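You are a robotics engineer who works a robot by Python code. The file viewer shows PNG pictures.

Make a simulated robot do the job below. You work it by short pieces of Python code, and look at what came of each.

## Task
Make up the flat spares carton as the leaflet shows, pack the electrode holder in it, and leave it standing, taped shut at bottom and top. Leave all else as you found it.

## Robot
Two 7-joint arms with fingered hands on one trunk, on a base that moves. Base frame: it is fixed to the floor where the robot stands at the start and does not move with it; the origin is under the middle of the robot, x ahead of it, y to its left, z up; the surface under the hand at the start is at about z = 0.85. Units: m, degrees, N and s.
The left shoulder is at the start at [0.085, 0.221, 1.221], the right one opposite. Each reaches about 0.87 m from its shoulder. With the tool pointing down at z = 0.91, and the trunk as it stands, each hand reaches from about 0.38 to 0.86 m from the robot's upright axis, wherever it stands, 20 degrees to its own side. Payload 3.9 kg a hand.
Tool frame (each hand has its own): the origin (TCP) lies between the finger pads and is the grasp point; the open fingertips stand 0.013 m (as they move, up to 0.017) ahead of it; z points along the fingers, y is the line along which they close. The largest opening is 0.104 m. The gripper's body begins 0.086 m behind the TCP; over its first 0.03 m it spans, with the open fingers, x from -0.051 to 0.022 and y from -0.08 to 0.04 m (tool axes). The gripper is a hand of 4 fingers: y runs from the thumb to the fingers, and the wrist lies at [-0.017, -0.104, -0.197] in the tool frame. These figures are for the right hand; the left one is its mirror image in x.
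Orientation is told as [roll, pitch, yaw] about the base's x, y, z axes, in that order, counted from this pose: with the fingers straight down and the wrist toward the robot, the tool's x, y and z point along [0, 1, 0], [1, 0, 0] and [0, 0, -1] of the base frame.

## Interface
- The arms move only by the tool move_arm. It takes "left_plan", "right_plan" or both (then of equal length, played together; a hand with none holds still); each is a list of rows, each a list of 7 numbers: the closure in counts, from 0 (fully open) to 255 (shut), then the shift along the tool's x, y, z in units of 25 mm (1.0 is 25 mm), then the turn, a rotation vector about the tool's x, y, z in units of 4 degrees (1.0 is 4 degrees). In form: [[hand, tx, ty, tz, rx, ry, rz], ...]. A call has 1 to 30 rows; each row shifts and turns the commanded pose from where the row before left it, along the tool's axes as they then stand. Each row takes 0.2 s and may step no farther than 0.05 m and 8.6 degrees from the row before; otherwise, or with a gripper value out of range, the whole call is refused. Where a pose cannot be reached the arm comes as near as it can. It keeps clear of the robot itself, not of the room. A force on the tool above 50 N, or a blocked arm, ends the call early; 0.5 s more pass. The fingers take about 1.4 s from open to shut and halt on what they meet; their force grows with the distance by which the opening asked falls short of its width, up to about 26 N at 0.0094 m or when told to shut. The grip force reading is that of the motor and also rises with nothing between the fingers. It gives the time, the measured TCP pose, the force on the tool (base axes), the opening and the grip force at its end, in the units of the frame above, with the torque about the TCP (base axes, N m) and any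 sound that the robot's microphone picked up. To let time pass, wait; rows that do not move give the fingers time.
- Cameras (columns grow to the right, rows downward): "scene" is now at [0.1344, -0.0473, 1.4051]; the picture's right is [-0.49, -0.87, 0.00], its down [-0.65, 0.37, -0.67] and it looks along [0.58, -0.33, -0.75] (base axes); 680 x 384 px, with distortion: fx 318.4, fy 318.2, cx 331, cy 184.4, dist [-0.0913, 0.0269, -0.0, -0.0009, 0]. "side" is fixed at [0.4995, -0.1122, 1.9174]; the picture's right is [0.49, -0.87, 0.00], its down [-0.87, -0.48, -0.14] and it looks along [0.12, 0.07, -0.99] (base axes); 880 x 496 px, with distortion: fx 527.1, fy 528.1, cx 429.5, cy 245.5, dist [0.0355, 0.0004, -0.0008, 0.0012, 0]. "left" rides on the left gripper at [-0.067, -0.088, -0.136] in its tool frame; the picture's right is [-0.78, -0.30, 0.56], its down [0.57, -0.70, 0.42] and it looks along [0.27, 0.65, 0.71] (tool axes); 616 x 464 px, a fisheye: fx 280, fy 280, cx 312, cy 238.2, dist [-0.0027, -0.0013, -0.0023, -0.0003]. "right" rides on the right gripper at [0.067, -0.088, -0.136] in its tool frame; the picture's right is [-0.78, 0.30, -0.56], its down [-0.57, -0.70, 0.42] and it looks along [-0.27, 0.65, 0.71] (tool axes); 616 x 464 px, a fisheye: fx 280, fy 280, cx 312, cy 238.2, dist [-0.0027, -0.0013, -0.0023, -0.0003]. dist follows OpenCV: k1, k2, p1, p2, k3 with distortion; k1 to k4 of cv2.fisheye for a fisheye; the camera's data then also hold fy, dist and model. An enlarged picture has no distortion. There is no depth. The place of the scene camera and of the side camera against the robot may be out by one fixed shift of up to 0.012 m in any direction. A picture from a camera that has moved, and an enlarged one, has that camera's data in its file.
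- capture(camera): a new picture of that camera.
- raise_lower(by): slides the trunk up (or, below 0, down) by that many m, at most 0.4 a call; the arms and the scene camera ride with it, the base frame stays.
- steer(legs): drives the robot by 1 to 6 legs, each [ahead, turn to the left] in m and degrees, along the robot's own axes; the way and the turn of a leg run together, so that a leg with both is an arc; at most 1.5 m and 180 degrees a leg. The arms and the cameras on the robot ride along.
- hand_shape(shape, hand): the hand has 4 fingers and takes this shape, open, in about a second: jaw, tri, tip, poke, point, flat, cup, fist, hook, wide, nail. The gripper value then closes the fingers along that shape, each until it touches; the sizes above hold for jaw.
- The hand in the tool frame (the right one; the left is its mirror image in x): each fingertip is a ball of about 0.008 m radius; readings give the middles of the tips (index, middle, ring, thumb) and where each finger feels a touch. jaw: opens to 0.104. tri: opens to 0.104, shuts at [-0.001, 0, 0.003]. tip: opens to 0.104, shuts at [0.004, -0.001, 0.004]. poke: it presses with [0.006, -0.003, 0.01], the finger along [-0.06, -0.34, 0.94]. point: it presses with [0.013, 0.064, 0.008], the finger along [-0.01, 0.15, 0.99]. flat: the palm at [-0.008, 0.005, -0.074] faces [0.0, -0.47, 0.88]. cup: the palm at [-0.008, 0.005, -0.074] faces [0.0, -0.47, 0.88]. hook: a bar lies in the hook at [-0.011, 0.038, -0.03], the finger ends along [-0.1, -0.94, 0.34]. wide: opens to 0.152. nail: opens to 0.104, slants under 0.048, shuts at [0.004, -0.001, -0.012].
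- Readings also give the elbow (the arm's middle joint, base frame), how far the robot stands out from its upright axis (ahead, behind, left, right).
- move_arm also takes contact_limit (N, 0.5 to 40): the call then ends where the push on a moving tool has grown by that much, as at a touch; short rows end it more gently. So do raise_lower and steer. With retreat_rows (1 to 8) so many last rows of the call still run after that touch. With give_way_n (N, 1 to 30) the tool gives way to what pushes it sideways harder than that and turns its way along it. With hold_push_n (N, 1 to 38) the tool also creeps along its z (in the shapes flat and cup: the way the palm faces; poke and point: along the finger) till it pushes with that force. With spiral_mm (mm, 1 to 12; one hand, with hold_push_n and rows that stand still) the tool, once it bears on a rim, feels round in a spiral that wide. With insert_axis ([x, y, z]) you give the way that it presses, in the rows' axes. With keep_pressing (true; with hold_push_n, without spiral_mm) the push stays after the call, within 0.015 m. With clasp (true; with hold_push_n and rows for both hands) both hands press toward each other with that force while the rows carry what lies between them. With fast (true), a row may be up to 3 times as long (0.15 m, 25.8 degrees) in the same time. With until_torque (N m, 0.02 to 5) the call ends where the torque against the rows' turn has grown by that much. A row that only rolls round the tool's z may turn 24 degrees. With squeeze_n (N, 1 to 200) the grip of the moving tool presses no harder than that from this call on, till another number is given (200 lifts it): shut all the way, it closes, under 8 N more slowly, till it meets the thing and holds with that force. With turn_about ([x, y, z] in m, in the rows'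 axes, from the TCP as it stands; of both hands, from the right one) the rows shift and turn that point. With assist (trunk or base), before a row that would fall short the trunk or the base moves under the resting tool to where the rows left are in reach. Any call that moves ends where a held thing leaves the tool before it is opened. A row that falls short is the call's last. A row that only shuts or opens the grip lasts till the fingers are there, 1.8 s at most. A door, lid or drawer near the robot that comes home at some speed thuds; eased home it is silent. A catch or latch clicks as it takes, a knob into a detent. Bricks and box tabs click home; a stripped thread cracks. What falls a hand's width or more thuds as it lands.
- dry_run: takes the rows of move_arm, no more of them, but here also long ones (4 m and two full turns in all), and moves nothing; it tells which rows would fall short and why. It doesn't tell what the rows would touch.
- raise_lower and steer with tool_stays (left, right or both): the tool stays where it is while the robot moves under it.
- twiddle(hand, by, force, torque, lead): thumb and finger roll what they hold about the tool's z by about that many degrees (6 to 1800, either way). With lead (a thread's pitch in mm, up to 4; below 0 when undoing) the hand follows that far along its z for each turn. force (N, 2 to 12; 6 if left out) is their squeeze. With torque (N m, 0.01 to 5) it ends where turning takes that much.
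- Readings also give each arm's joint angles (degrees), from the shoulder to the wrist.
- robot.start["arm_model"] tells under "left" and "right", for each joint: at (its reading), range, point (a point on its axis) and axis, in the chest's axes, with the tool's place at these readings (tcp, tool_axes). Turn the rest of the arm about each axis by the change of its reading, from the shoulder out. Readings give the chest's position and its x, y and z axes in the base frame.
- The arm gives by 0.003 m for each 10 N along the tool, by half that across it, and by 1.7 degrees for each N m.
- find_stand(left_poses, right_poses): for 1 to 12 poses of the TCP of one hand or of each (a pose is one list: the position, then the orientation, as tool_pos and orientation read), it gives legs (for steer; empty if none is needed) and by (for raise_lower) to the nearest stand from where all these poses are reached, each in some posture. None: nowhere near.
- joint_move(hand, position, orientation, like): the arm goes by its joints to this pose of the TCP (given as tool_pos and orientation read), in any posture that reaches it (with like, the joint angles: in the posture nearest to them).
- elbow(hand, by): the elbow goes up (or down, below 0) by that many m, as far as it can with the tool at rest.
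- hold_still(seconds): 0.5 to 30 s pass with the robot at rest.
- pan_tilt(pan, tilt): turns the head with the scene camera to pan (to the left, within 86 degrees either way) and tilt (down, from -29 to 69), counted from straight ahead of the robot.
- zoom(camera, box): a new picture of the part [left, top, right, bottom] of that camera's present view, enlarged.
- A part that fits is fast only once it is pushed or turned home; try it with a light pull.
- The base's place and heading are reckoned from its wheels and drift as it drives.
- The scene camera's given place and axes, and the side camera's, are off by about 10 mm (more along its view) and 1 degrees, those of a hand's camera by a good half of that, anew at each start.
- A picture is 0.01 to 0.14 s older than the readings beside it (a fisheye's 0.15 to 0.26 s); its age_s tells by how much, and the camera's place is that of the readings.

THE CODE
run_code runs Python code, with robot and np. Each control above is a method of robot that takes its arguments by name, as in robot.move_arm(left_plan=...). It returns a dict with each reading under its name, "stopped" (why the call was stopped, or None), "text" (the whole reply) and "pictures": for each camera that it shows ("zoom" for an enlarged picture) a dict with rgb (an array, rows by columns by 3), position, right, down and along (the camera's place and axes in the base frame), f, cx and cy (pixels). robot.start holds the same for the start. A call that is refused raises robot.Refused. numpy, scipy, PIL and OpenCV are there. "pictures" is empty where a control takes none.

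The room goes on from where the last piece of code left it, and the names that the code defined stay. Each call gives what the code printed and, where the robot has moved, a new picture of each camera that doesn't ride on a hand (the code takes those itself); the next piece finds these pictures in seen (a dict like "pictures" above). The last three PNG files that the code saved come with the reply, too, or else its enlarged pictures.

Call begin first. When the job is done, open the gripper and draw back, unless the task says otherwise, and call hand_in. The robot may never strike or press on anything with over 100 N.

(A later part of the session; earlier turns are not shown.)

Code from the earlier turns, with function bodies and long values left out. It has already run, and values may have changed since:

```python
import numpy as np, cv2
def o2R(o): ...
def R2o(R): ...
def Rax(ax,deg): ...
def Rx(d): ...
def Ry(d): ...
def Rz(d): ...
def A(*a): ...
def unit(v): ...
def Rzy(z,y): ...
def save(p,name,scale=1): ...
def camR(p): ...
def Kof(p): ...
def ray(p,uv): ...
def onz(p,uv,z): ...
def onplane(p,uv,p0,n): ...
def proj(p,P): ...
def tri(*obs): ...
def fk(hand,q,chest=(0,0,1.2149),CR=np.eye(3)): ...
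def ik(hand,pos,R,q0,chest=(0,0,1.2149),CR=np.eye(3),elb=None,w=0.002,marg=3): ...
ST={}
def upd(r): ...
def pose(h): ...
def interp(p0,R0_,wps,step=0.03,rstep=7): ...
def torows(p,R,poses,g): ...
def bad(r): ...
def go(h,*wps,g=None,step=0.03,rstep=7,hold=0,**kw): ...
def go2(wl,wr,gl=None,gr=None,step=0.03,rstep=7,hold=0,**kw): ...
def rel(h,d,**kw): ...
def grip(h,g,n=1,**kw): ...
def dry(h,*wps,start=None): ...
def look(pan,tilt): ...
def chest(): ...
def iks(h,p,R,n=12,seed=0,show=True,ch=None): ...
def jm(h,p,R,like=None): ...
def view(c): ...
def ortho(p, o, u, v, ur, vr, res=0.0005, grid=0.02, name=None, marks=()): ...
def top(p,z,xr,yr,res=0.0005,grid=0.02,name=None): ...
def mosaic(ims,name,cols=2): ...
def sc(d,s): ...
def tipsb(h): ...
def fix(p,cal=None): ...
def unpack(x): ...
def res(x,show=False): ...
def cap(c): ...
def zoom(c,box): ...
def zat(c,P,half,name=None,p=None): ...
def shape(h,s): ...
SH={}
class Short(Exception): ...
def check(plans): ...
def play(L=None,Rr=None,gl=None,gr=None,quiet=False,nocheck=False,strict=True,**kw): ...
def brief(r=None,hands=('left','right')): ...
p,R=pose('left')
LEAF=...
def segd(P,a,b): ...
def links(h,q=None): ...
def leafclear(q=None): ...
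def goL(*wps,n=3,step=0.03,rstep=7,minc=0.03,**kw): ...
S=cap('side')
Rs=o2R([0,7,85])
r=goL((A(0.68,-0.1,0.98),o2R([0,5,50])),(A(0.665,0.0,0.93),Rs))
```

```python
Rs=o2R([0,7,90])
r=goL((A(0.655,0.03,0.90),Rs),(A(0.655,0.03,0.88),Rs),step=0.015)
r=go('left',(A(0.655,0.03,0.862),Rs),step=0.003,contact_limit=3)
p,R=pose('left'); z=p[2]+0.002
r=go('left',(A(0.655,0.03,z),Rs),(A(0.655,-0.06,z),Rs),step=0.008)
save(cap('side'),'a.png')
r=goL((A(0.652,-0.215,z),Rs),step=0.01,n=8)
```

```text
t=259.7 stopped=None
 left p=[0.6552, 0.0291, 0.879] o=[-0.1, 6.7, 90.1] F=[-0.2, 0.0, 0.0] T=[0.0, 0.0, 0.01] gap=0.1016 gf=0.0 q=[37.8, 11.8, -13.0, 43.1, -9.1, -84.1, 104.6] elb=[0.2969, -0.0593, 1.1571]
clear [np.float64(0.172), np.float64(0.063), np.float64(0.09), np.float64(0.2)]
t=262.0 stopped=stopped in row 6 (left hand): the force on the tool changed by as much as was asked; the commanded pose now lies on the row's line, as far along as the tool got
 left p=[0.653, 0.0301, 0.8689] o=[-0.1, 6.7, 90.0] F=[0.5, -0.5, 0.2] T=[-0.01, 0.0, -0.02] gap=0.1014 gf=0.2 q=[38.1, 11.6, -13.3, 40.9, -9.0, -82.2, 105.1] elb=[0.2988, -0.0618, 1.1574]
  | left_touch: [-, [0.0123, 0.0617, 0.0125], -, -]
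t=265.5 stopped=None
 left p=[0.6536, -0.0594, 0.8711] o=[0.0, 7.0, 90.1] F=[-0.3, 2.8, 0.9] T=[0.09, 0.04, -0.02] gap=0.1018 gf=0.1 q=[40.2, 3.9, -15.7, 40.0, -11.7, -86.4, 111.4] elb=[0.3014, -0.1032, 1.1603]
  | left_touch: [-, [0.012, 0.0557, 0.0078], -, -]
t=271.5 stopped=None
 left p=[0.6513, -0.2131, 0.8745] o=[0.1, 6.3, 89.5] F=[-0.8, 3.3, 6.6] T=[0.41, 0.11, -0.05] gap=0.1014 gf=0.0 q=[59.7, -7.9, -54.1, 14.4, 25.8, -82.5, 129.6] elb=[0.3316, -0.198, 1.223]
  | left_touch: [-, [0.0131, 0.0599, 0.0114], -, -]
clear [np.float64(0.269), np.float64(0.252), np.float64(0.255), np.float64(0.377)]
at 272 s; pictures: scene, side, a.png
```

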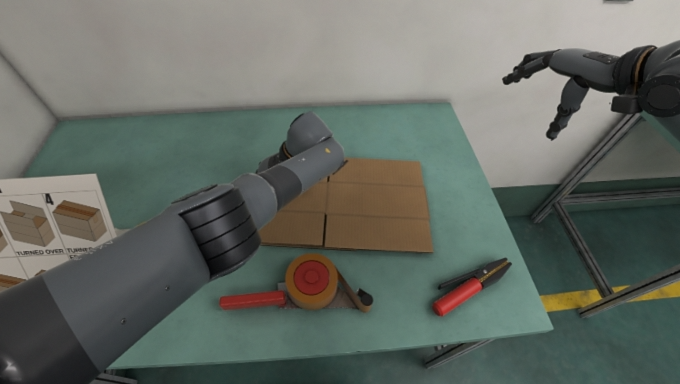

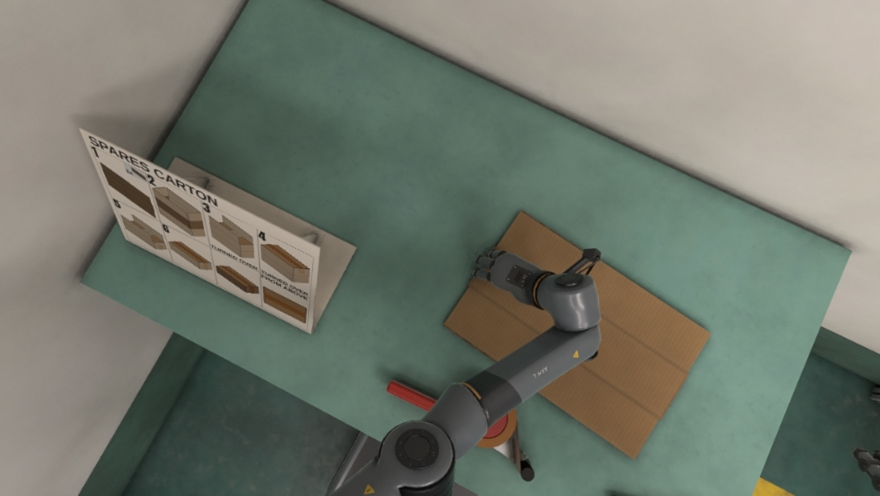

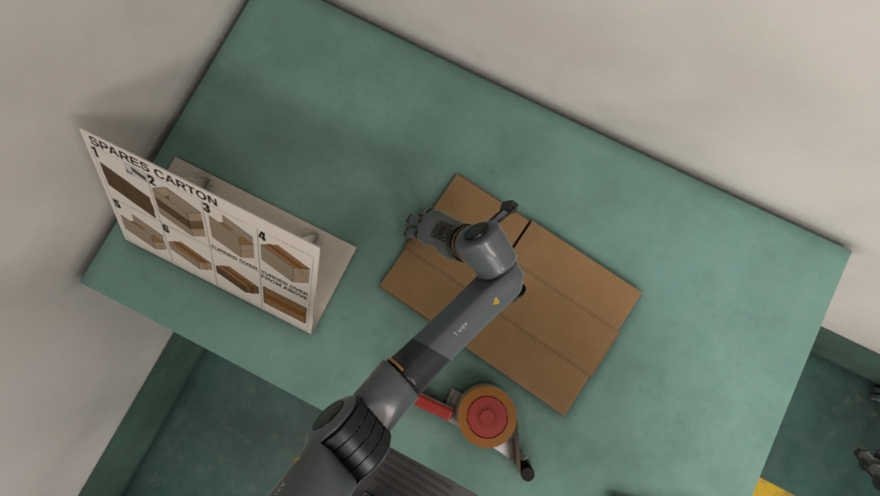

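```python
r=goL((A(0.64,-0.17,0.93),o2R([0,5,80])),(A(0.60,-0.08,1.05),o2R([0,-10,10])))
Z=zat('side',[0.62,-0.38,0.86],190)
top(Z,0.861,(0.44,0.80),(-0.64,-0.12),0.0005,0.02,'a.png')
```

```text
t=281.6 stopped=None
 left p=[0.6019, -0.0794, 1.0488] o=[-0.1, -9.5, 9.7] F=[-0.7, -0.2, -0.1] T=[-0.04, 0.0, 0.0] gap=0.1018 gf=0.0 q=[13.5, 44.6, -31.6, 116.1, 7.2, -71.5, 57.7] elb=[0.1774, 0.0992, 1.1596]
clear [np.float64(0.236), np.float64(0.119), np.float64(0.102), np.float64(0.182)]
at 283 s; pictures: scene, side, a.png
```

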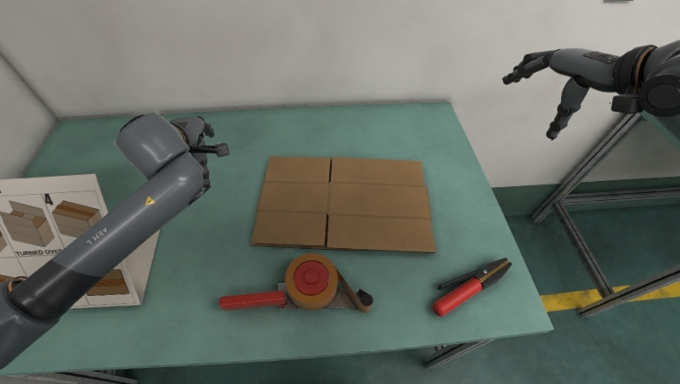

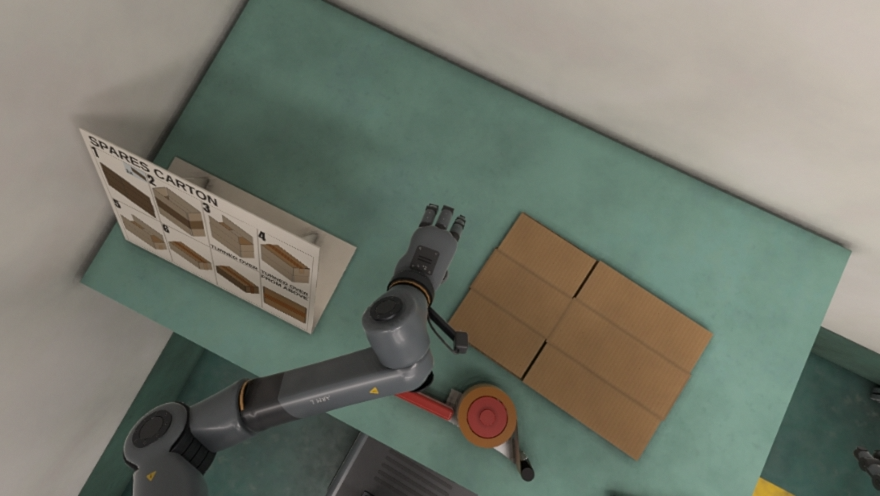

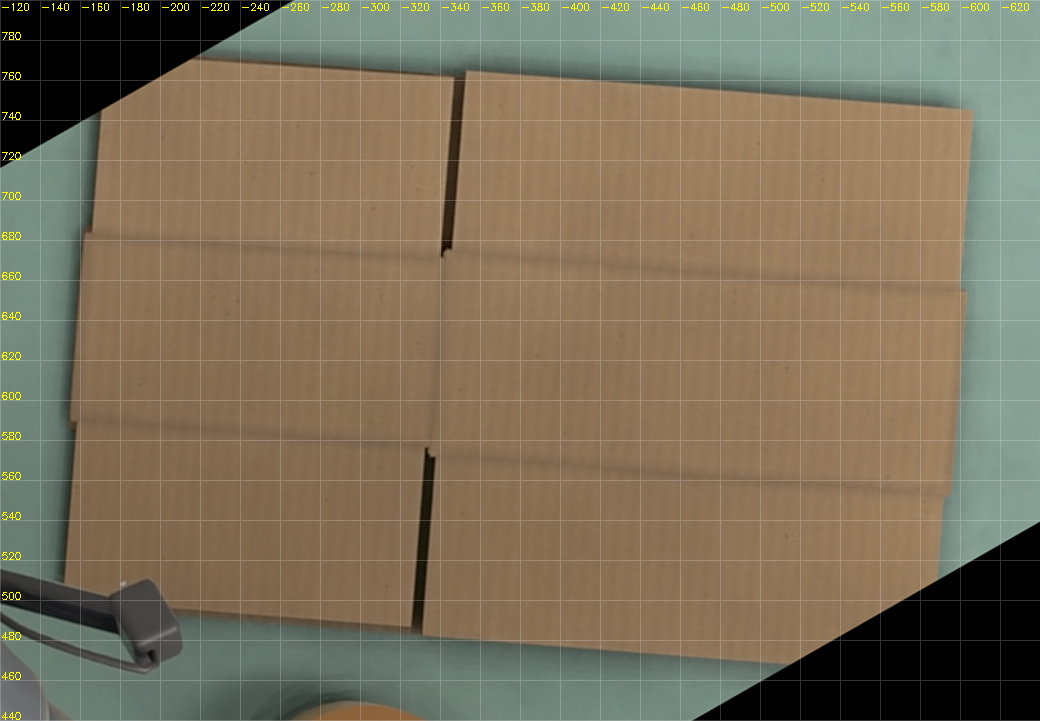

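```python
UP=A(0,0,1)
FT=SH[('flat',0)]
def mir(h,v): v=np.array(v,float); return v if h=='right' else v*A(-1,1,1)
def frame2(a1,b1,a2,b2):
    def F(a,b): a=unit(a); b=unit(b-a*(a@b)); return np.array([a,b,np.cross(a,b)]).T
    return F(np.array(a2,float),np.array(b2,float))@F(np.array(a1,float),np.array(b1,float)).T
def flatpose(h,P,line,fdir):
    # index+middle tips' midpoint at P, index->middle along 'line', fingers along fdir
    i,m=mir(h,FT[0]),mir(h,FT[1]); R=frame2(m-i,A(0,0.88,0.47),line,fdir)
    return np.array(P,float)-R@((i+m)/2),R
O=A(0.636,-0.159,0.8505); e=unit([-0.075,-0.997,0]); c=A(0.997,-0.075,0)
def dirv(hz,deg): return np.cos(np.radians(deg))*np.array(hz,float)-np.sin(np.radians(deg))*UP
PL=flatpose('left',O-0.014*e+UP*0.05,c,dirv(e,58)); PR=flatpose('right',O+0.46*e+UP*0.05,c,dirv(-e,35))
print(R2o(PL[1]),R2o(PR[1]))
ol=iks('left',*PL,n=5); print([leafclear(o[1]) for o in ol[:3]]); iks('right',*PR,n=5)
shape('left','flat'); shape('right','flat')
r=goL((PL[0]+UP*0.05,PL[1]),PL)
r=go('right',(PR[0]+UP*0.06,PR[1]),PR)
print(tipsb('left'),tipsb('right'))
```

```text
[ 20.5845  26.2407 -72.3282] [-12.1488   4.703   66.0187]
  marg 51 [ 30.  46. -45.  91.  46. -64. -42.] elb [0.25 0.09 1.19]
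  marg 45 [ 25.  39. -36.  90.  40. -70. -48.] elb [0.23 0.07 1.16]
  marg 41 [ 22.  31. -27.  89.  34. -74. -54.] elb [0.23 0.04 1.14]
  marg 40 [ 22.  30. -26.  89.  33. -75. -55.] elb [0.22 0.03 1.13]
  marg 27 [ 20.   4.  -2.  84.  10. -83. -76.] elb [ 0.22 -0.08  1.1 ]
[[np.float64(0.192), np.float64(0.038), np.float64(0.084), np.float64(0.102)], [np.float64(0.19), np.float64(0.042), np.float64(0.084), np.float64(0.102)], [np.float64(0.188), np.float64(0.048), np.float64(0.084), np.float64(0.102)]]
  marg 52 [ 10.  45. -11.  82.  72. -63. -73.] elb [ 0.17 -0.73  1.16]
  marg 52 [ 10.  45. -10.  82.  72. -63. -73.] elb [ 0.17 -0.73  1.16]
  marg 41 [ 10.  31.   4.  81.  58. -74. -79.] elb [ 0.17 -0.68  1.12]
  marg 37 [ 11.  26.   9.  80.  53. -78. -81.] elb [ 0.18 -0.66  1.11]
  marg 27 [ 19.  10.  30.  77.  32. -88. -94.] elb [ 0.22 -0.59  1.1 ]
t=292.8 stopped=None
 left p=[0.6157, -0.0491, 0.9248] o=[20.3, 26.1, -72.4] F=[0.3, -0.1, -0.3] T=[-0.01, 0.0, -0.02] gap=0.0 gf=0.1 q=[37.5, 52.7, -57.5, 92.3, 52.4, -57.5, -35.9] elb=[0.2622, 0.1085, 1.2279]
clear [np.float64(0.196), np.float64(0.036), np.float64(0.082), np.float64(0.101)]
t=295.5 stopped=None
 right p=[0.5671, -0.7131, 0.8888] o=[-12.1, 4.8, 65.9] F=[-0.4, 0.0, 1.0] T=[0.02, 0.03, 0.05] gap=0.096 gf=0.0 q=[12.6, 55.0, -22.2, 82.4, 82.4, -54.2, -70.8] elb=[0.1716, -0.7625, 1.1972]
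[[ 0.6213 -0.1447  0.8978]
 [ 0.6505 -0.1469  0.8983]
 [ 0.6739 -0.139   0.9151]
 [ 0.582  -0.1257  0.9268]] [[ 0.586  -0.6163  0.9007]
 [ 0.6168 -0.6178  0.902 ]
 [ 0.6381 -0.6361  0.9115]
 [ 0.5446 -0.6384  0.9209]]
at 295 s; pictures: scene, side
```

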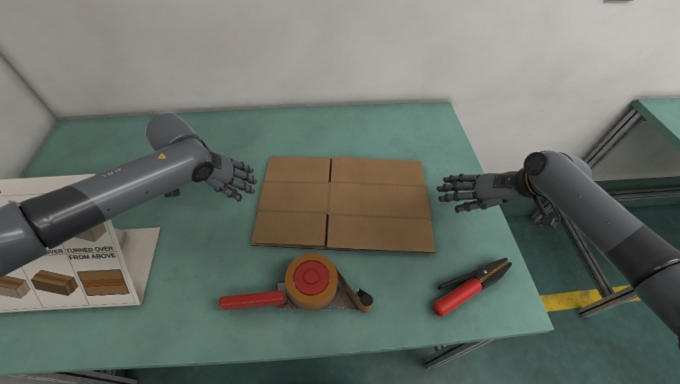

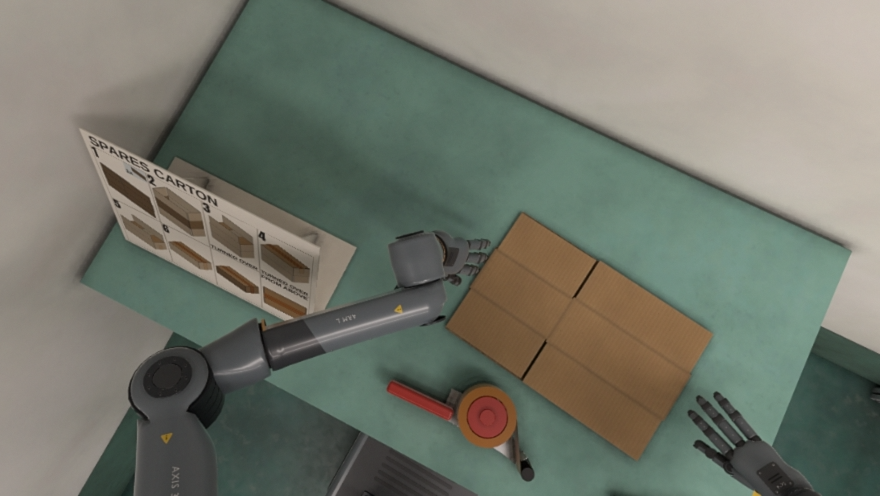

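```python
r=go('right',flatpose('right',O+0.505*e+UP*0.04,c,dirv(-e,35)))
r=goL(flatpose('left',O-0.014*e+UP*0.045,c,dirv(e,66)),flatpose('left',O-0.014*e+UP*0.018,c,dirv(e,66)),minc=0.02,step=0.015)
r=go('left',flatpose('left',O-0.014*e+UP*0.0,c,dirv(e,66)),step=0.003,contact_limit=3)
print(tipsb('left'))
r=rel('left',0.046*e+UP*0.0005,step=0.005)
print(tipsb('left'),leafclear())
save(cap('left'),'a.png'); save(cap('right'),'b.png')
```

```text
t=296.4 stopped=None
 right p=[0.5633, -0.7555, 0.8803] o=[-12.1, 4.7, 65.9] F=[0.1, 0.2, 0.0] T=[-0.02, -0.02, 0.0] gap=0.096 gf=0.1 q=[13.6, 54.9, -19.9, 74.5, 87.1, -56.4, -79.8] elb=[0.1764, -0.756, 1.1997]
t=298.1 stopped=None
 left p=[0.6163, -0.0516, 0.9068] o=[23.9, 34.0, -70.7] F=[0.6, 0.3, 0.6] T=[0.01, 0.01, -0.01] gap=0.0 gf=0.1 q=[39.6, 48.4, -63.5, 88.7, 43.1, -60.3, -31.1] elb=[0.2762, 0.0915, 1.2204]
clear [np.float64(0.181), np.float64(0.051), np.float64(0.111), np.float64(0.124)]
t=299.8 stopped=stopped in row 6 (left hand): the force on the tool changed by as much as was asked; the commanded pose now lies on the row's line, as far along as the tool got
 left p=[0.6169, -0.0535, 0.8963] o=[23.8, 33.1, -70.9] F=[0.3, -0.8, 1.7] T=[-0.12, -0.03, 0.01] gap=0.0 gf=0.1 q=[39.1, 47.4, -63.7, 87.1, 42.9, -58.6, -31.5] elb=[0.274, 0.0844, 1.2166]
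  | left_touch: [-, [0.0073, 0.1132, -0.0153], -, -]
[[ 0.6226 -0.1447  0.8567]
 [ 0.6518 -0.1471  0.8572]
 [ 0.6749 -0.1415  0.8752]
 [ 0.583  -0.1295  0.8874]]
t=302.3 stopped=None
 left p=[0.6137, -0.1, 0.8979] o=[23.9, 33.4, -70.8] F=[0.2, -0.1, -0.2] T=[0.02, 0.01, -0.01] gap=0.0 gf=0.0 q=[40.6, 42.3, -65.0, 86.8, 39.6, -62.0, -27.2] elb=[0.2884, 0.0631, 1.2051]
[[ 0.6194 -0.191   0.8578]
 [ 0.6486 -0.1934  0.8583]
 [ 0.6718 -0.1879  0.8763]
 [ 0.5798 -0.176   0.8886]] [np.float64(0.166), np.float64(0.078), np.float64(0.156), np.float64(0.172)]
at 302 s; pictures: scene, side, a.png, b.png
```

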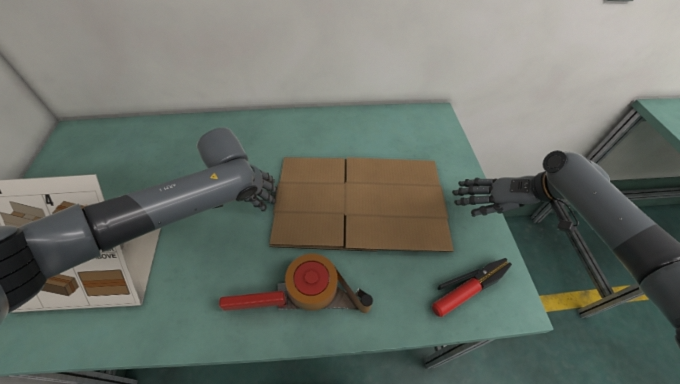

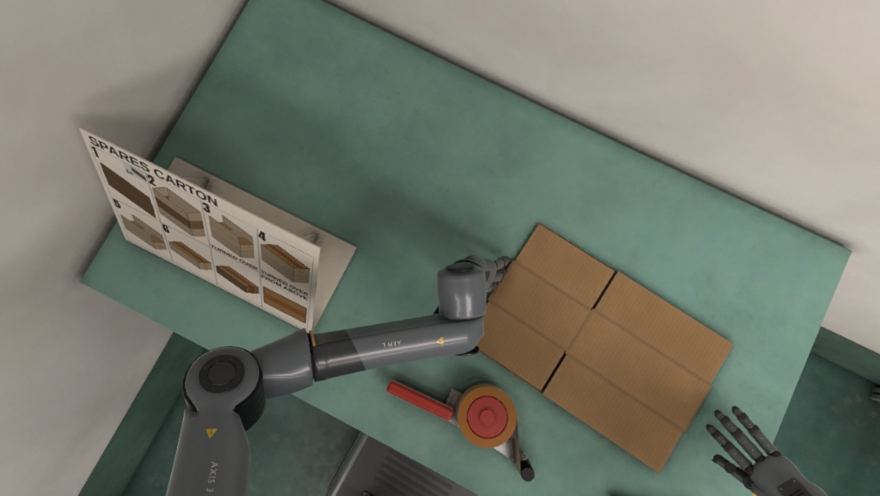

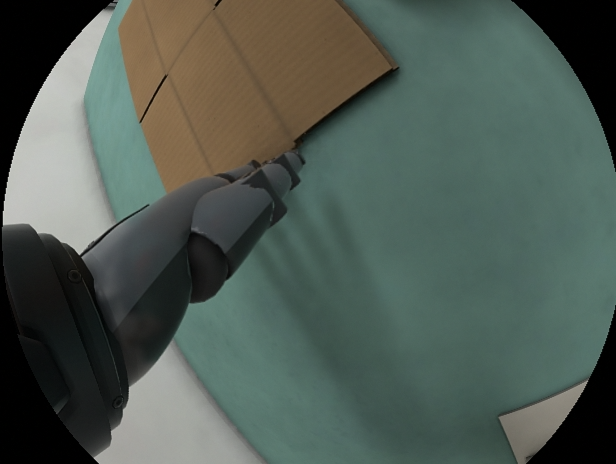

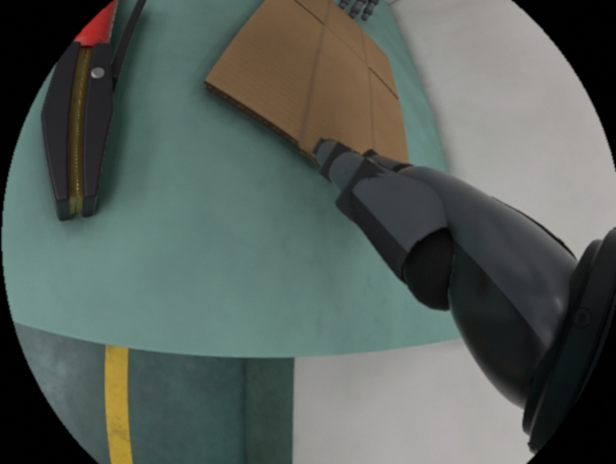

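```python
def mid2(h): t=tipsb(h); return (t[0]+t[1])/2
def meanF(s=0.6):
    r=upd(robot.hold_still(seconds=s)); print('meanF L',r['left_mean force'],'R',r['right_mean force'],'touch',r.get('left_touch'),r.get('right_touch')); return r
r=rel('left',UP*-0.002)
O=A(0.633,-0.200,0.8505)
r=go('right',flatpose('right',O+0.458*e+UP*0.018,c,dirv(-e,35)),step=0.015)
r=go('right',flatpose('right',O+0.458*e+UP*0.0,c,dirv(-e,35)),step=0.003,contact_limit=3)
print(tipsb('right'))
r=rel('right',UP*0.001,quiet=True)
r=rel('right',-0.018*e,step=0.002,contact_limit=6)
meanF(); print((mid2('right')-O)@e,mid2('right'),(mid2('left')-O)@e,mid2('left'))
```

```text
t=303.0 stopped=None
 left p=[0.6143, -0.1002, 0.898] o=[23.9, 33.0, -70.8] F=[0.1, 0.3, 2.5] T=[-0.25, -0.05, -0.02] gap=0.0 gf=0.1 q=[40.4, 42.3, -65.0, 86.6, 39.7, -61.6, -27.3] elb=[0.2846, 0.063, 1.2079]
  | left_touch: [[-0.0186, 0.0974, -0.0156], [0.0068, 0.112, -0.0174], -, -]
t=303.9 stopped=None
 right p=[0.5622, -0.752, 0.8573] o=[-12.1, 4.7, 65.9] F=[0.4, 0.8, 0.0] T=[-0.01, 0.03, -0.01] gap=0.096 gf=0.1 q=[14.7, 52.0, -21.2, 70.4, 86.4, -54.9, -82.2] elb=[0.1835, -0.7534, 1.1932]
  | left_touch: [[-0.0217, 0.1008, -0.0306], [0.0086, 0.1064, -0.0121], -, -]
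t=305.9 stopped=stopped in row 7 (right hand): the force on the tool changed by as much as was asked; the commanded pose now lies on the row's line, as far along as the tool got
 right p=[0.565, -0.752, 0.8437] o=[-12.1, 4.3, 66.0] F=[0.2, -0.6, 1.3] T=[0.24, -0.05, 0.03] gap=0.0 gf=0.1 q=[16.3, 49.8, -21.6, 66.1, 86.8, -54.7, -85.3] elb=[0.1919, -0.7408, 1.1848]
  | left_touch: [[-0.0193, 0.0984, -0.0165], -, -, -]
  | right_touch: [[0.0183, 0.0957, -0.0187], [-0.0101, 0.1057, -0.0136], -, -]
[[ 0.5852 -0.6554  0.8566]
 [ 0.6152 -0.6564  0.8563]
 [ 0.6358 -0.6751  0.8672]
 [ 0.5422 -0.6776  0.8763]]
t=309.0 stopped=stopped in row 9 (right hand): the force on the tool changed by as much as was asked; the commanded pose now lies on the row's line, as far along as the tool got
 right p=[0.5658, -0.7406, 0.8447] o=[-12.5, 4.5, 65.7] F=[-0.4, -3.5, 1.8] T=[0.07, -0.07, -0.04] gap=0.0963 gf=0.0 q=[15.4, 49.7, -22.0, 68.7, 85.1, -53.4, -82.7] elb=[0.1885, -0.7432, 1.1857]
  | left_touch: [[-0.02, 0.1008, -0.026], [0.0079, 0.1096, -0.0136], -, -]
  | right_touch: [[0.0229, 0.1018, -0.0261], [-0.0084, 0.1093, -0.0165], -, -]
meanF L [0.08, 3.02, 0.55] R [-0.26, -3.56, 0.75] touch [[-0.0211, 0.1005, -0.0257], [0.0069, 0.1089, -0.0243], None, None] [[0.0219, 0.1017, -0.0248], [-0.008, 0.1102, -0.018], None, None]
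0.44542266627243415 [ 0.5999 -0.6442  0.8578] -0.009990097794800142 [ 0.6349 -0.1901  0.8584]
at 310 s; pictures: scene, side
```

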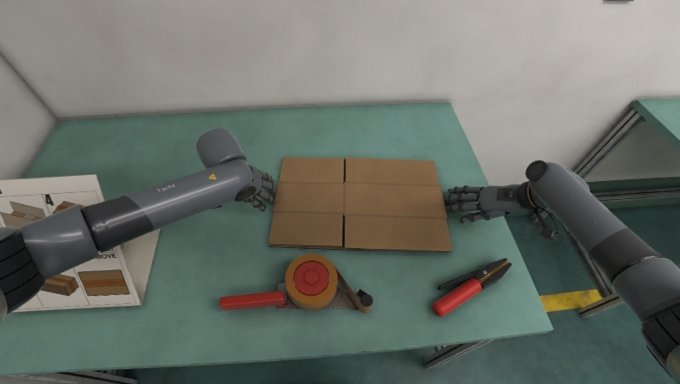

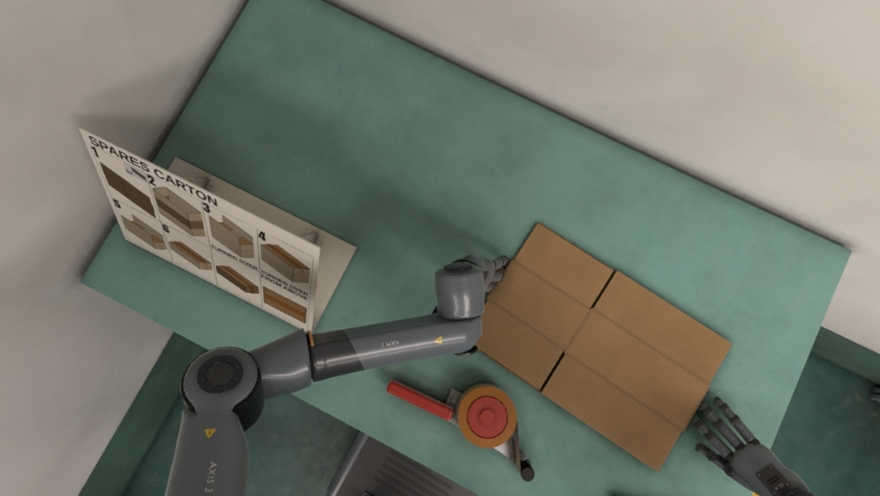

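```python
PIV=O+0.258*e+UP*0.002
def arcP(phi,r,off=0.0):
    a=np.radians(phi); return PIV+r*(np.cos(a)*e+np.sin(a)*UP)+off*(np.sin(a)*e-np.cos(a)*UP)
def movetip(h,Ps,**kw):
    p,R=pose(h); m=mid2(h); return go(h,*[(p+(P-m),R) for P in Ps],**kw)
r=movetip('right',[arcP(2,0.1855),arcP(5,0.1845),arcP(8,0.184),arcP(12,0.184)],step=0.004,contact_limit=14)
meanF(); print(mid2('right'),mid2('left'))
zat('scene',[0.55,-0.42,0.88],120,'a.png'); save(cap('right'),'b.png')
```

```text
t=312.3 stopped=None
 right p=[0.5657, -0.7333, 0.8757] o=[-12.1, 4.5, 66.1] F=[0.7, -2.9, 0.0] T=[0.06, -0.02, -0.15] gap=0.0 gf=0.0 q=[13.6, 53.0, -21.0, 76.4, 84.1, -55.2, -76.6] elb=[0.1778, -0.7518, 1.1947]
  | left_touch: [-, [0.007, 0.1105, -0.024], -, -]
  | right_touch: [-, [-0.0084, 0.1019, -0.0329], -, -]
meanF L [-0.51, 2.4, 1.31] R [-0.01, -3.01, -0.48] touch [None, [0.0074, 0.1113, -0.023], None, None] [None, [-0.0089, 0.1019, -0.0326], None, None]
[ 0.6008 -0.6383  0.8868] [ 0.6336 -0.1919  0.8597]
at 313 s; pictures: scene, side, a.png, b.png
```

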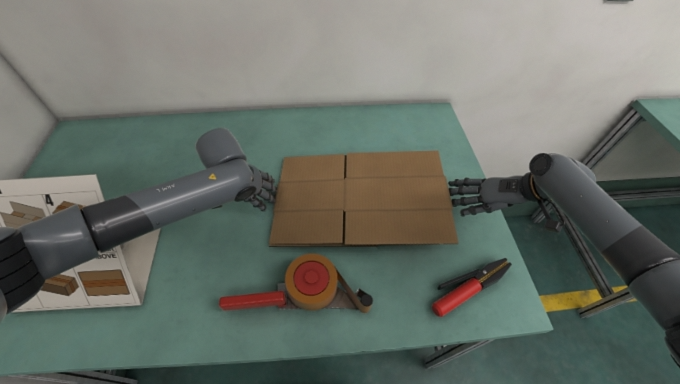

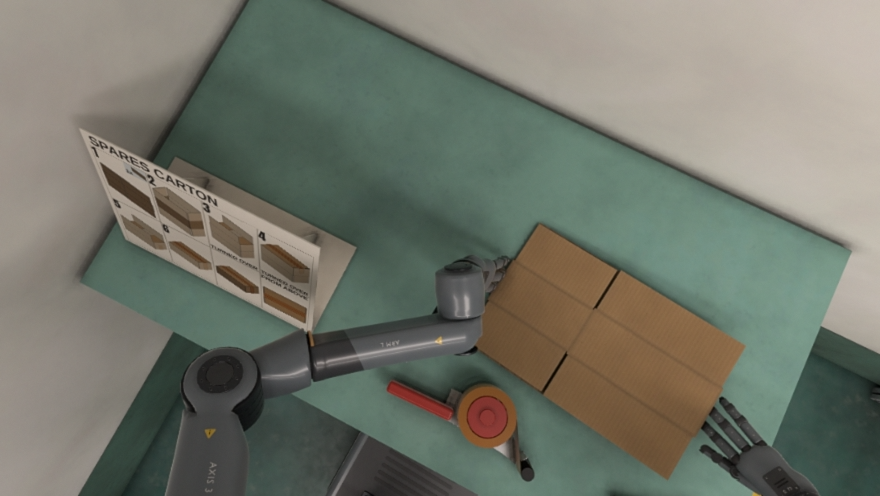

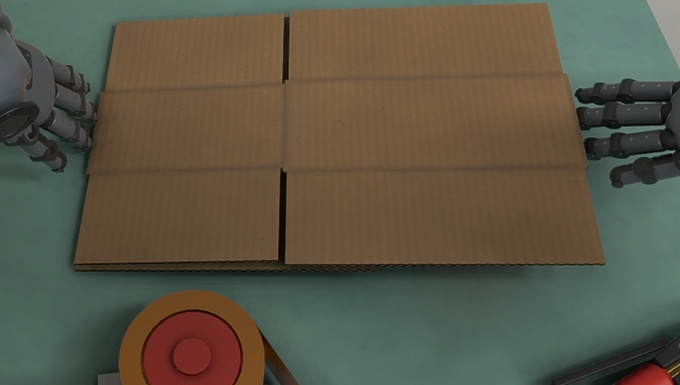

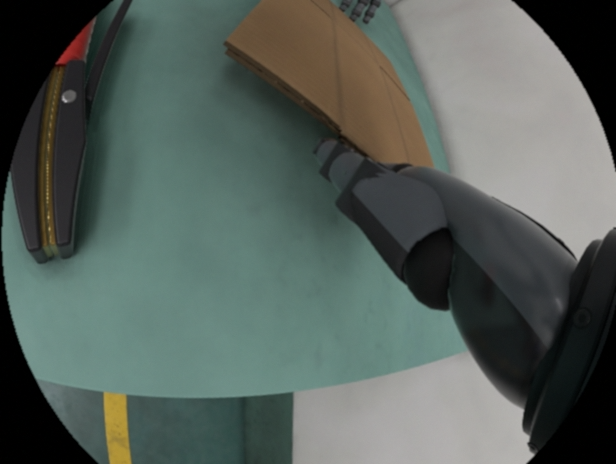

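```python
Z=zat('scene',[0.48,-0.42,0.87],100)
ortho(Z,O-0.141*c,e,UP,(-0.02,0.47),(-0.03,0.08),0.0004,0.02,'a.png')
V=cap('left'); save(V,'c.png')
ortho(V,O-0.141*c,e,UP,(-0.02,0.47),(-0.03,0.08),0.0004,0.02,'b.png')
```

```text
at 313 s; pictures: a.png, c.png, b.png
```

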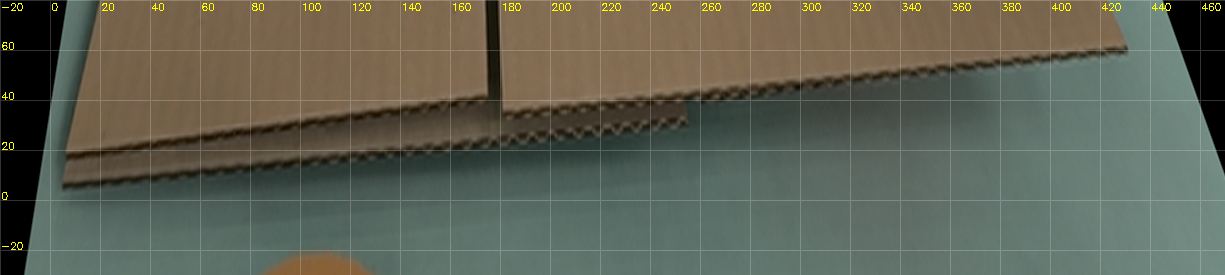

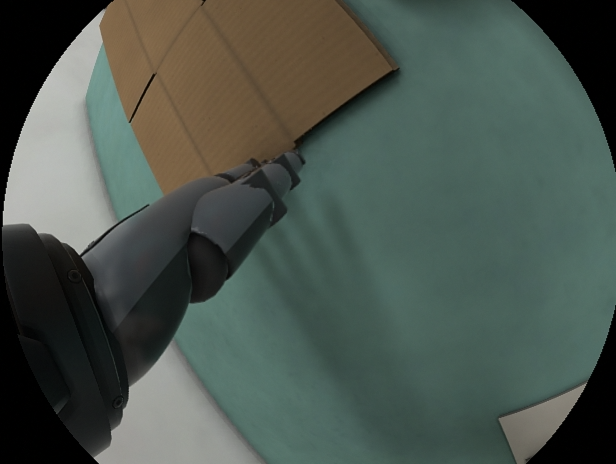

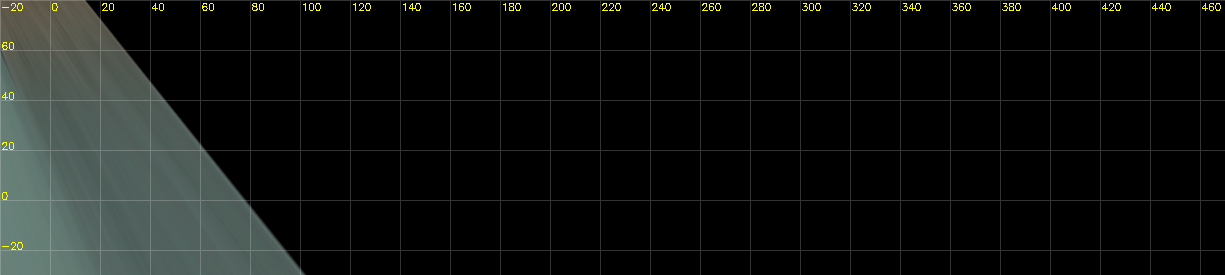

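```python
r=movetip('right',[arcP(8,0.186),arcP(2,0.188),O+0.462*e+UP*0.009],step=0.005)
r=go('right',flatpose('right',O+0.465*e+UP*0.03,c,dirv(-e,55)),flatpose('right',O+0.465*e+UP*0.02,c,dirv(-e,84)),rstep=5)
r=goL(flatpose('left',O-0.016*e+UP*0.02,c,dirv(e,66)),flatpose('left',O-0.016*e+UP*0.02,c,dirv(e,80)),rstep=5)
r=go('left',flatpose('left',O-0.012*e+UP*0.0,c,dirv(e,80)),step=0.003,contact_limit=4)
r=go('right',flatpose('right',O+0.465*e+UP*0.0,c,dirv(-e,84)),step=0.003,contact_limit=3)
r=rel('right',UP*0.001,quiet=True)
r=rel('right',-0.03*e,step=0.002,contact_limit=7)
meanF(); print((mid2('right')-O)@e,tipsb('right'),(mid2('left')-O)@e,tipsb('left'))
zat('scene',[0.6,-0.42,0.88],130,'a.png')
```

```text
t=315.4 stopped=None
 right p=[0.5637, -0.7533, 0.8506] o=[-12.1, 4.6, 66.3] F=[0.3, -0.1, 0.1] T=[-0.01, -0.01, 0.0] gap=0.0 gf=0.0 q=[15.9, 50.3, -20.8, 67.3, 86.3, -55.7, -84.8] elb=[0.1893, -0.7456, 1.1837]
t=318.1 stopped=None
 right p=[0.5647, -0.7337, 0.9354] o=[-36.0, 49.5, 53.7] F=[-0.3, 0.7, -0.8] T=[0.03, -0.02, 0.0] gap=0.0 gf=0.1 q=[20.0, 53.7, -43.4, 94.1, 24.6, -73.7, -36.5] elb=[0.2017, -0.7458, 1.1971]
t=320.0 stopped=None
 left p=[0.6128, -0.1052, 0.9309] o=[31.9, 46.2, -65.8] F=[0.4, -0.4, 0.0] T=[0.01, 0.01, -0.05] gap=0.096 gf=0.0 q=[45.3, 38.9, -70.0, 87.5, 32.1, -75.7, -23.1] elb=[0.3069, 0.0442, 1.2116]
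clear [np.float64(0.154), np.float64(0.106), np.float64(0.206), np.float64(0.203)]
t=321.6 stopped=stopped in row 6 (left hand): the force on the tool changed by as much as was asked; the commanded pose now lies on the row's line, as far along as the tool got
 left p=[0.6119, -0.1086, 0.9192] o=[32.6, 46.2, -65.3] F=[-0.7, 0.1, 0.7] T=[-0.05, 0.07, -0.01] gap=0.096 gf=0.1 q=[45.0, 37.5, -70.9, 85.7, 30.7, -74.7, -22.4] elb=[0.3074, 0.0394, 1.2063]
  | left_touch: [-, [0.0071, 0.1152, -0.0177], -, -]
t=323.3 stopped=stopped in row 6 (right hand): the force on the tool changed by as much as was asked; the commanded pose now lies on the row's line, as far along as the tool got
 right p=[0.5663, -0.7331, 0.9248] o=[-35.7, 49.3, 53.9] F=[-1.1, -0.3, -0.5] T=[0.05, 0.0, 0.04] gap=0.0 gf=0.1 q=[20.0, 52.8, -44.0, 92.4, 24.0, -72.4, -36.4] elb=[0.1997, -0.7453, 1.1949]
  | right_touch: [-, [-0.0072, 0.1154, -0.018], -, -]
t=327.0 stopped=None
 right p=[0.568, -0.7061, 0.9273] o=[-35.9, 49.9, 53.2] F=[-0.6, -5.9, 2.1] T=[-0.19, -0.09, -0.26] gap=0.0 gf=0.2 q=[21.8, 49.9, -45.5, 92.7, 22.3, -76.0, -34.3] elb=[0.2125, -0.7353, 1.1864]
  | left_touch: [[-0.0223, 0.0993, -0.029], [0.0069, 0.1095, -0.0231], -, -]
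  | right_touch: [-, [-0.0094, 0.1047, -0.0253], -, -]
meanF L [0.16, 3.4, 1.91] R [0.11, -6.37, 2.59] touch [[-0.0212, 0.1009, -0.0286], [0.0071, 0.1099, -0.0222], None, None] [None, [-0.0096, 0.1058, -0.027], None, None]
0.43981917866849674 [[ 0.5869 -0.6387  0.8601]
 [ 0.6155 -0.6387  0.8598]
 [ 0.6379 -0.6422  0.8793]
 [ 0.5453 -0.6328  0.8922]] -0.014529145802468117 [[ 0.6184 -0.1852  0.8592]
 [ 0.6489 -0.1858  0.8582]
 [ 0.6706 -0.1866  0.8786]
 [ 0.5794 -0.1776  0.8898]]
at 328 s; pictures: scene, side, a.png
```

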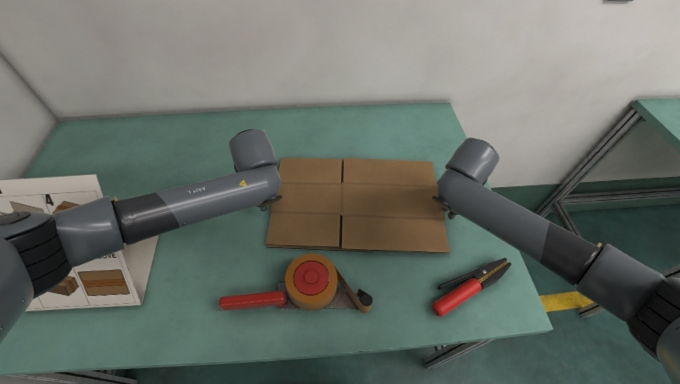

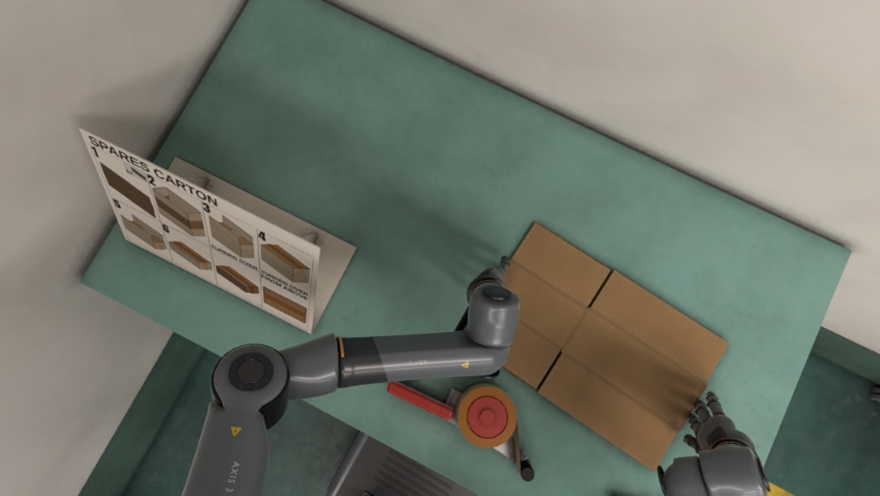

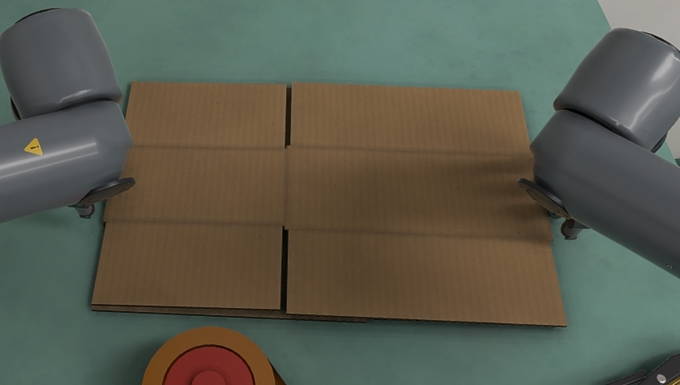

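```python
def cmdrel(h,*ds,step=0.003,**kw):
    p,R=pose(h); W=[]; 
    for d in ds: p=p+np.array(d,float); W.append((p,R))
    return go(h,*W,step=step,**kw)
r=cmdrel('right',UP*0.02-0.001*e,UP*0.02-0.002*e,quiet=True); meanF()
for i in range(5):
    r=cmdrel('right',-0.003*e,quiet=True); r=meanF(); print(mid2('right'),mid2('left'))
    if abs(r['right_mean force'][1])>18: break
Z=zat('scene',[0.55,-0.42,0.88],130,'a.png')
ortho(Z,O-0.141*c,e,UP,(-0.02,0.47),(-0.03,0.12),0.0004,0.02,'b.png')
```

```text
meanF L [0.06, -0.37, 0.31] R [-0.35, 0.11, -0.07] touch [[-0.0217, 0.1041, -0.0237], None, None, None] None
meanF L [-0.33, 0.29, 0.88] R [-0.15, 0.11, -0.13] touch [[-0.0221, 0.1039, -0.0229], None, None, None] None
[ 0.6025 -0.6284  0.9   ] [ 0.6337 -0.1856  0.8577]
meanF L [0.03, -0.17, 0.22] R [-0.14, -0.13, 0.6] touch [[-0.0216, 0.1038, -0.0228], None, None, None] None
[ 0.6017 -0.6246  0.8996] [ 0.6337 -0.1856  0.8577]
meanF L [-0.11, -0.04, 0.3] R [-0.11, -0.21, 0.51] touch [[-0.0225, 0.1038, -0.0237], None, None, None] None
[ 0.6028 -0.6197  0.8989] [ 0.6337 -0.1856  0.8577]
meanF L [-0.18, -0.18, 0.47] R [-0.05, 0.12, -0.5] touch [[-0.0217, 0.1042, -0.0234], None, None, None] None
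[ 0.6025 -0.6192  0.9   ] [ 0.6337 -0.1857  0.8578]
meanF L [-0.2, -0.17, 0.63] R [-0.29, 0.06, 0.52] touch None None
[ 0.6035 -0.6158  0.9009] [ 0.6337 -0.1861  0.8578]
at 337 s; pictures: scene, side, a.png, b.png
```

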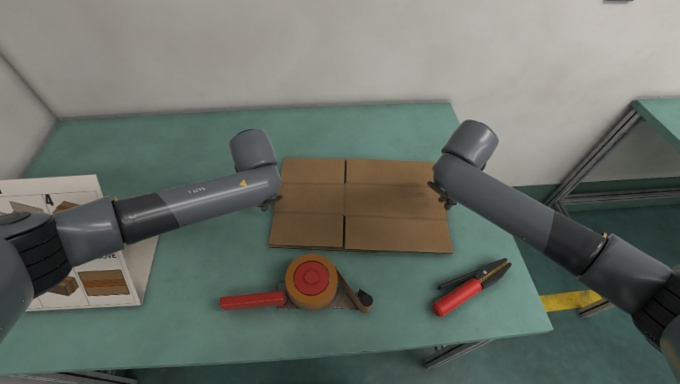

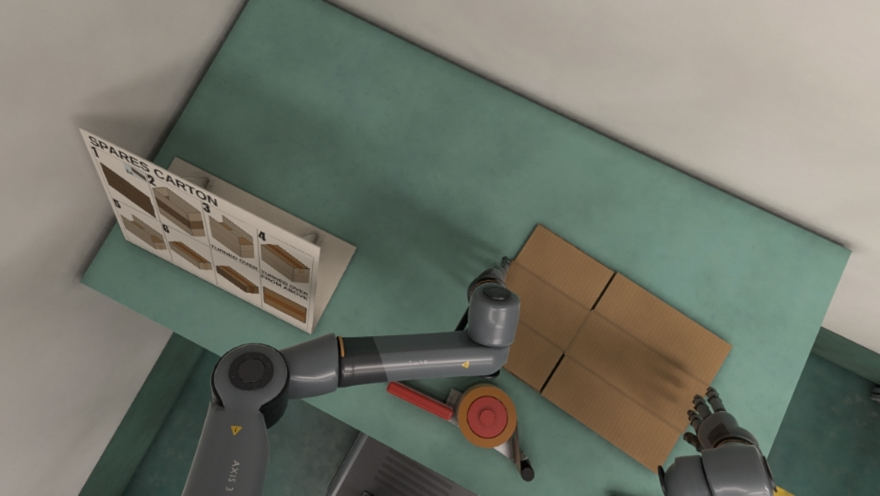

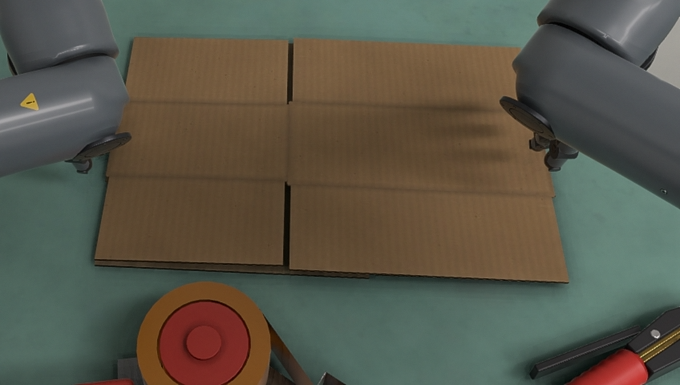

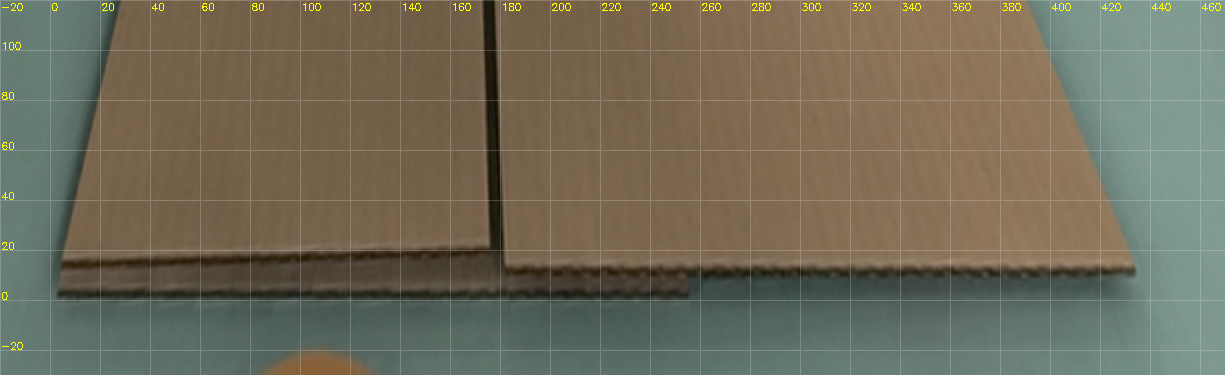

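```python
def touches(h):
    t=ST.get(h+'_touch') if (h+'_touch') in ST['text'] else None
    if not t: return []
    p,R=pose(h); return [(i,p+R@np.array(x)) for i,x in enumerate(t) if x is not None]
r=go('right',flatpose('right',O+0.465*e+UP*0.045,c,dirv(-e,84)),flatpose('right',O+0.465*e+UP*0.025,c,dirv(-e,35)),rstep=5)
r=go('right',flatpose('right',O+0.462*e+UP*0.0,c,dirv(-e,35)),step=0.003,contact_limit=3)
r=rel('right',UP*0.001,quiet=True)
r=rel('right',-0.028*e,step=0.002,contact_limit=5)
meanF(); print((mid2('right')-O)@e,mid2('right'),(mid2('left')-O)@e,mid2('left'))
r=cmdrel('right',UP*0.008-0.002*e,UP*0.02-0.006*e,UP*0.012-0.008*e,step=0.003,contact_limit=12)
meanF(); print((mid2('right')-O)@e,mid2('right'),touches('right'))
Z=zat('scene',[0.55,-0.42,0.88],130,'a.png')
ortho(Z,O-0.141*c,e,UP,(-0.02,0.47),(-0.03,0.12),0.0004,0.02,'b.png'); save(cap('right'),'c.png')
```

```text
t=340.0 stopped=None
 right p=[0.5645, -0.759, 0.8641] o=[-12.6, 4.7, 66.0] F=[0.2, -0.5, 0.2] T=[0.0, 0.03, 0.01] gap=0.0 gf=0.1 q=[14.5, 52.1, -19.8, 70.3, 86.3, -56.0, -83.1] elb=[0.1822, -0.7526, 1.1929]
  | left_touch: [[-0.0217, 0.1035, -0.0232], -, -, -]
t=342.2 stopped=stopped in row 9 (right hand): the force on the tool changed by as much as was asked; the commanded pose now lies on the row's line, as far along as the tool got
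 right p=[0.5632, -0.7572, 0.8457] o=[-12.1, 4.6, 66.0] F=[0.3, -0.1, 1.1] T=[0.1, -0.01, 0.01] gap=0.0 gf=0.1 q=[16.0, 49.7, -20.4, 66.0, 86.4, -55.7, -85.7] elb=[0.1902, -0.7428, 1.186]
  | right_touch: [[0.0181, 0.0954, -0.0161], -, -, -]
t=346.2 stopped=None
 right p=[0.5638, -0.73, 0.8458] o=[-12.3, 4.8, 65.7] F=[-0.5, -3.7, 0.0] T=[0.04, -0.01, -0.09] gap=0.0 gf=0.0 q=[14.6, 49.4, -21.9, 71.3, 82.8, -53.6, -79.8] elb=[0.1838, -0.7421, 1.181]
  | left_touch: [[-0.0167, 0.0971, -0.0243], [0.0073, 0.1071, -0.0198], -, -]
  | right_touch: [[0.0209, 0.1009, -0.0228], [-0.0068, 0.1115, -0.0167], -, -]
meanF L [-0.43, 5.58, 2.79] R [-0.61, -3.87, -0.05] touch [[-0.0223, 0.0991, -0.0286], [0.0068, 0.109, -0.0232], None, None] [[0.0221, 0.1006, -0.0246], [-0.0069, 0.1101, -0.0169], None, None]
0.4367409741214907 [ 0.5997 -0.6355  0.8566] -0.01842436285691765 [ 0.6327 -0.1815  0.8606]
t=350.4 stopped=None
 right p=[0.5676, -0.7108, 0.8862] o=[-12.1, 4.8, 66.1] F=[-0.5, -0.9, -0.8] T=[-0.01, 0.02, -0.02] gap=0.0 gf=0.1 q=[12.4, 53.0, -20.8, 81.3, 80.7, -55.2, -71.5] elb=[0.1741, -0.7547, 1.1936]
  | left_touch: [-, [0.007, 0.111, -0.0238], -, -]
  | right_touch: [[0.0152, 0.0787, -0.0649], -, -, -]
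meanF L [-0.06, 1.88, 1.44] R [-0.15, -0.26, -0.72] touch [None, [0.0074, 0.1131, -0.0274], None, None] [[0.0158, 0.0762, -0.0558], None, None, None]
0.4168751096628684 [ 0.6025 -0.6158  0.8965] [(0, array([ 0.5755, -0.6269,  0.9308]))]
at 351 s; pictures: scene, side, a.png, b.png, c.png
```

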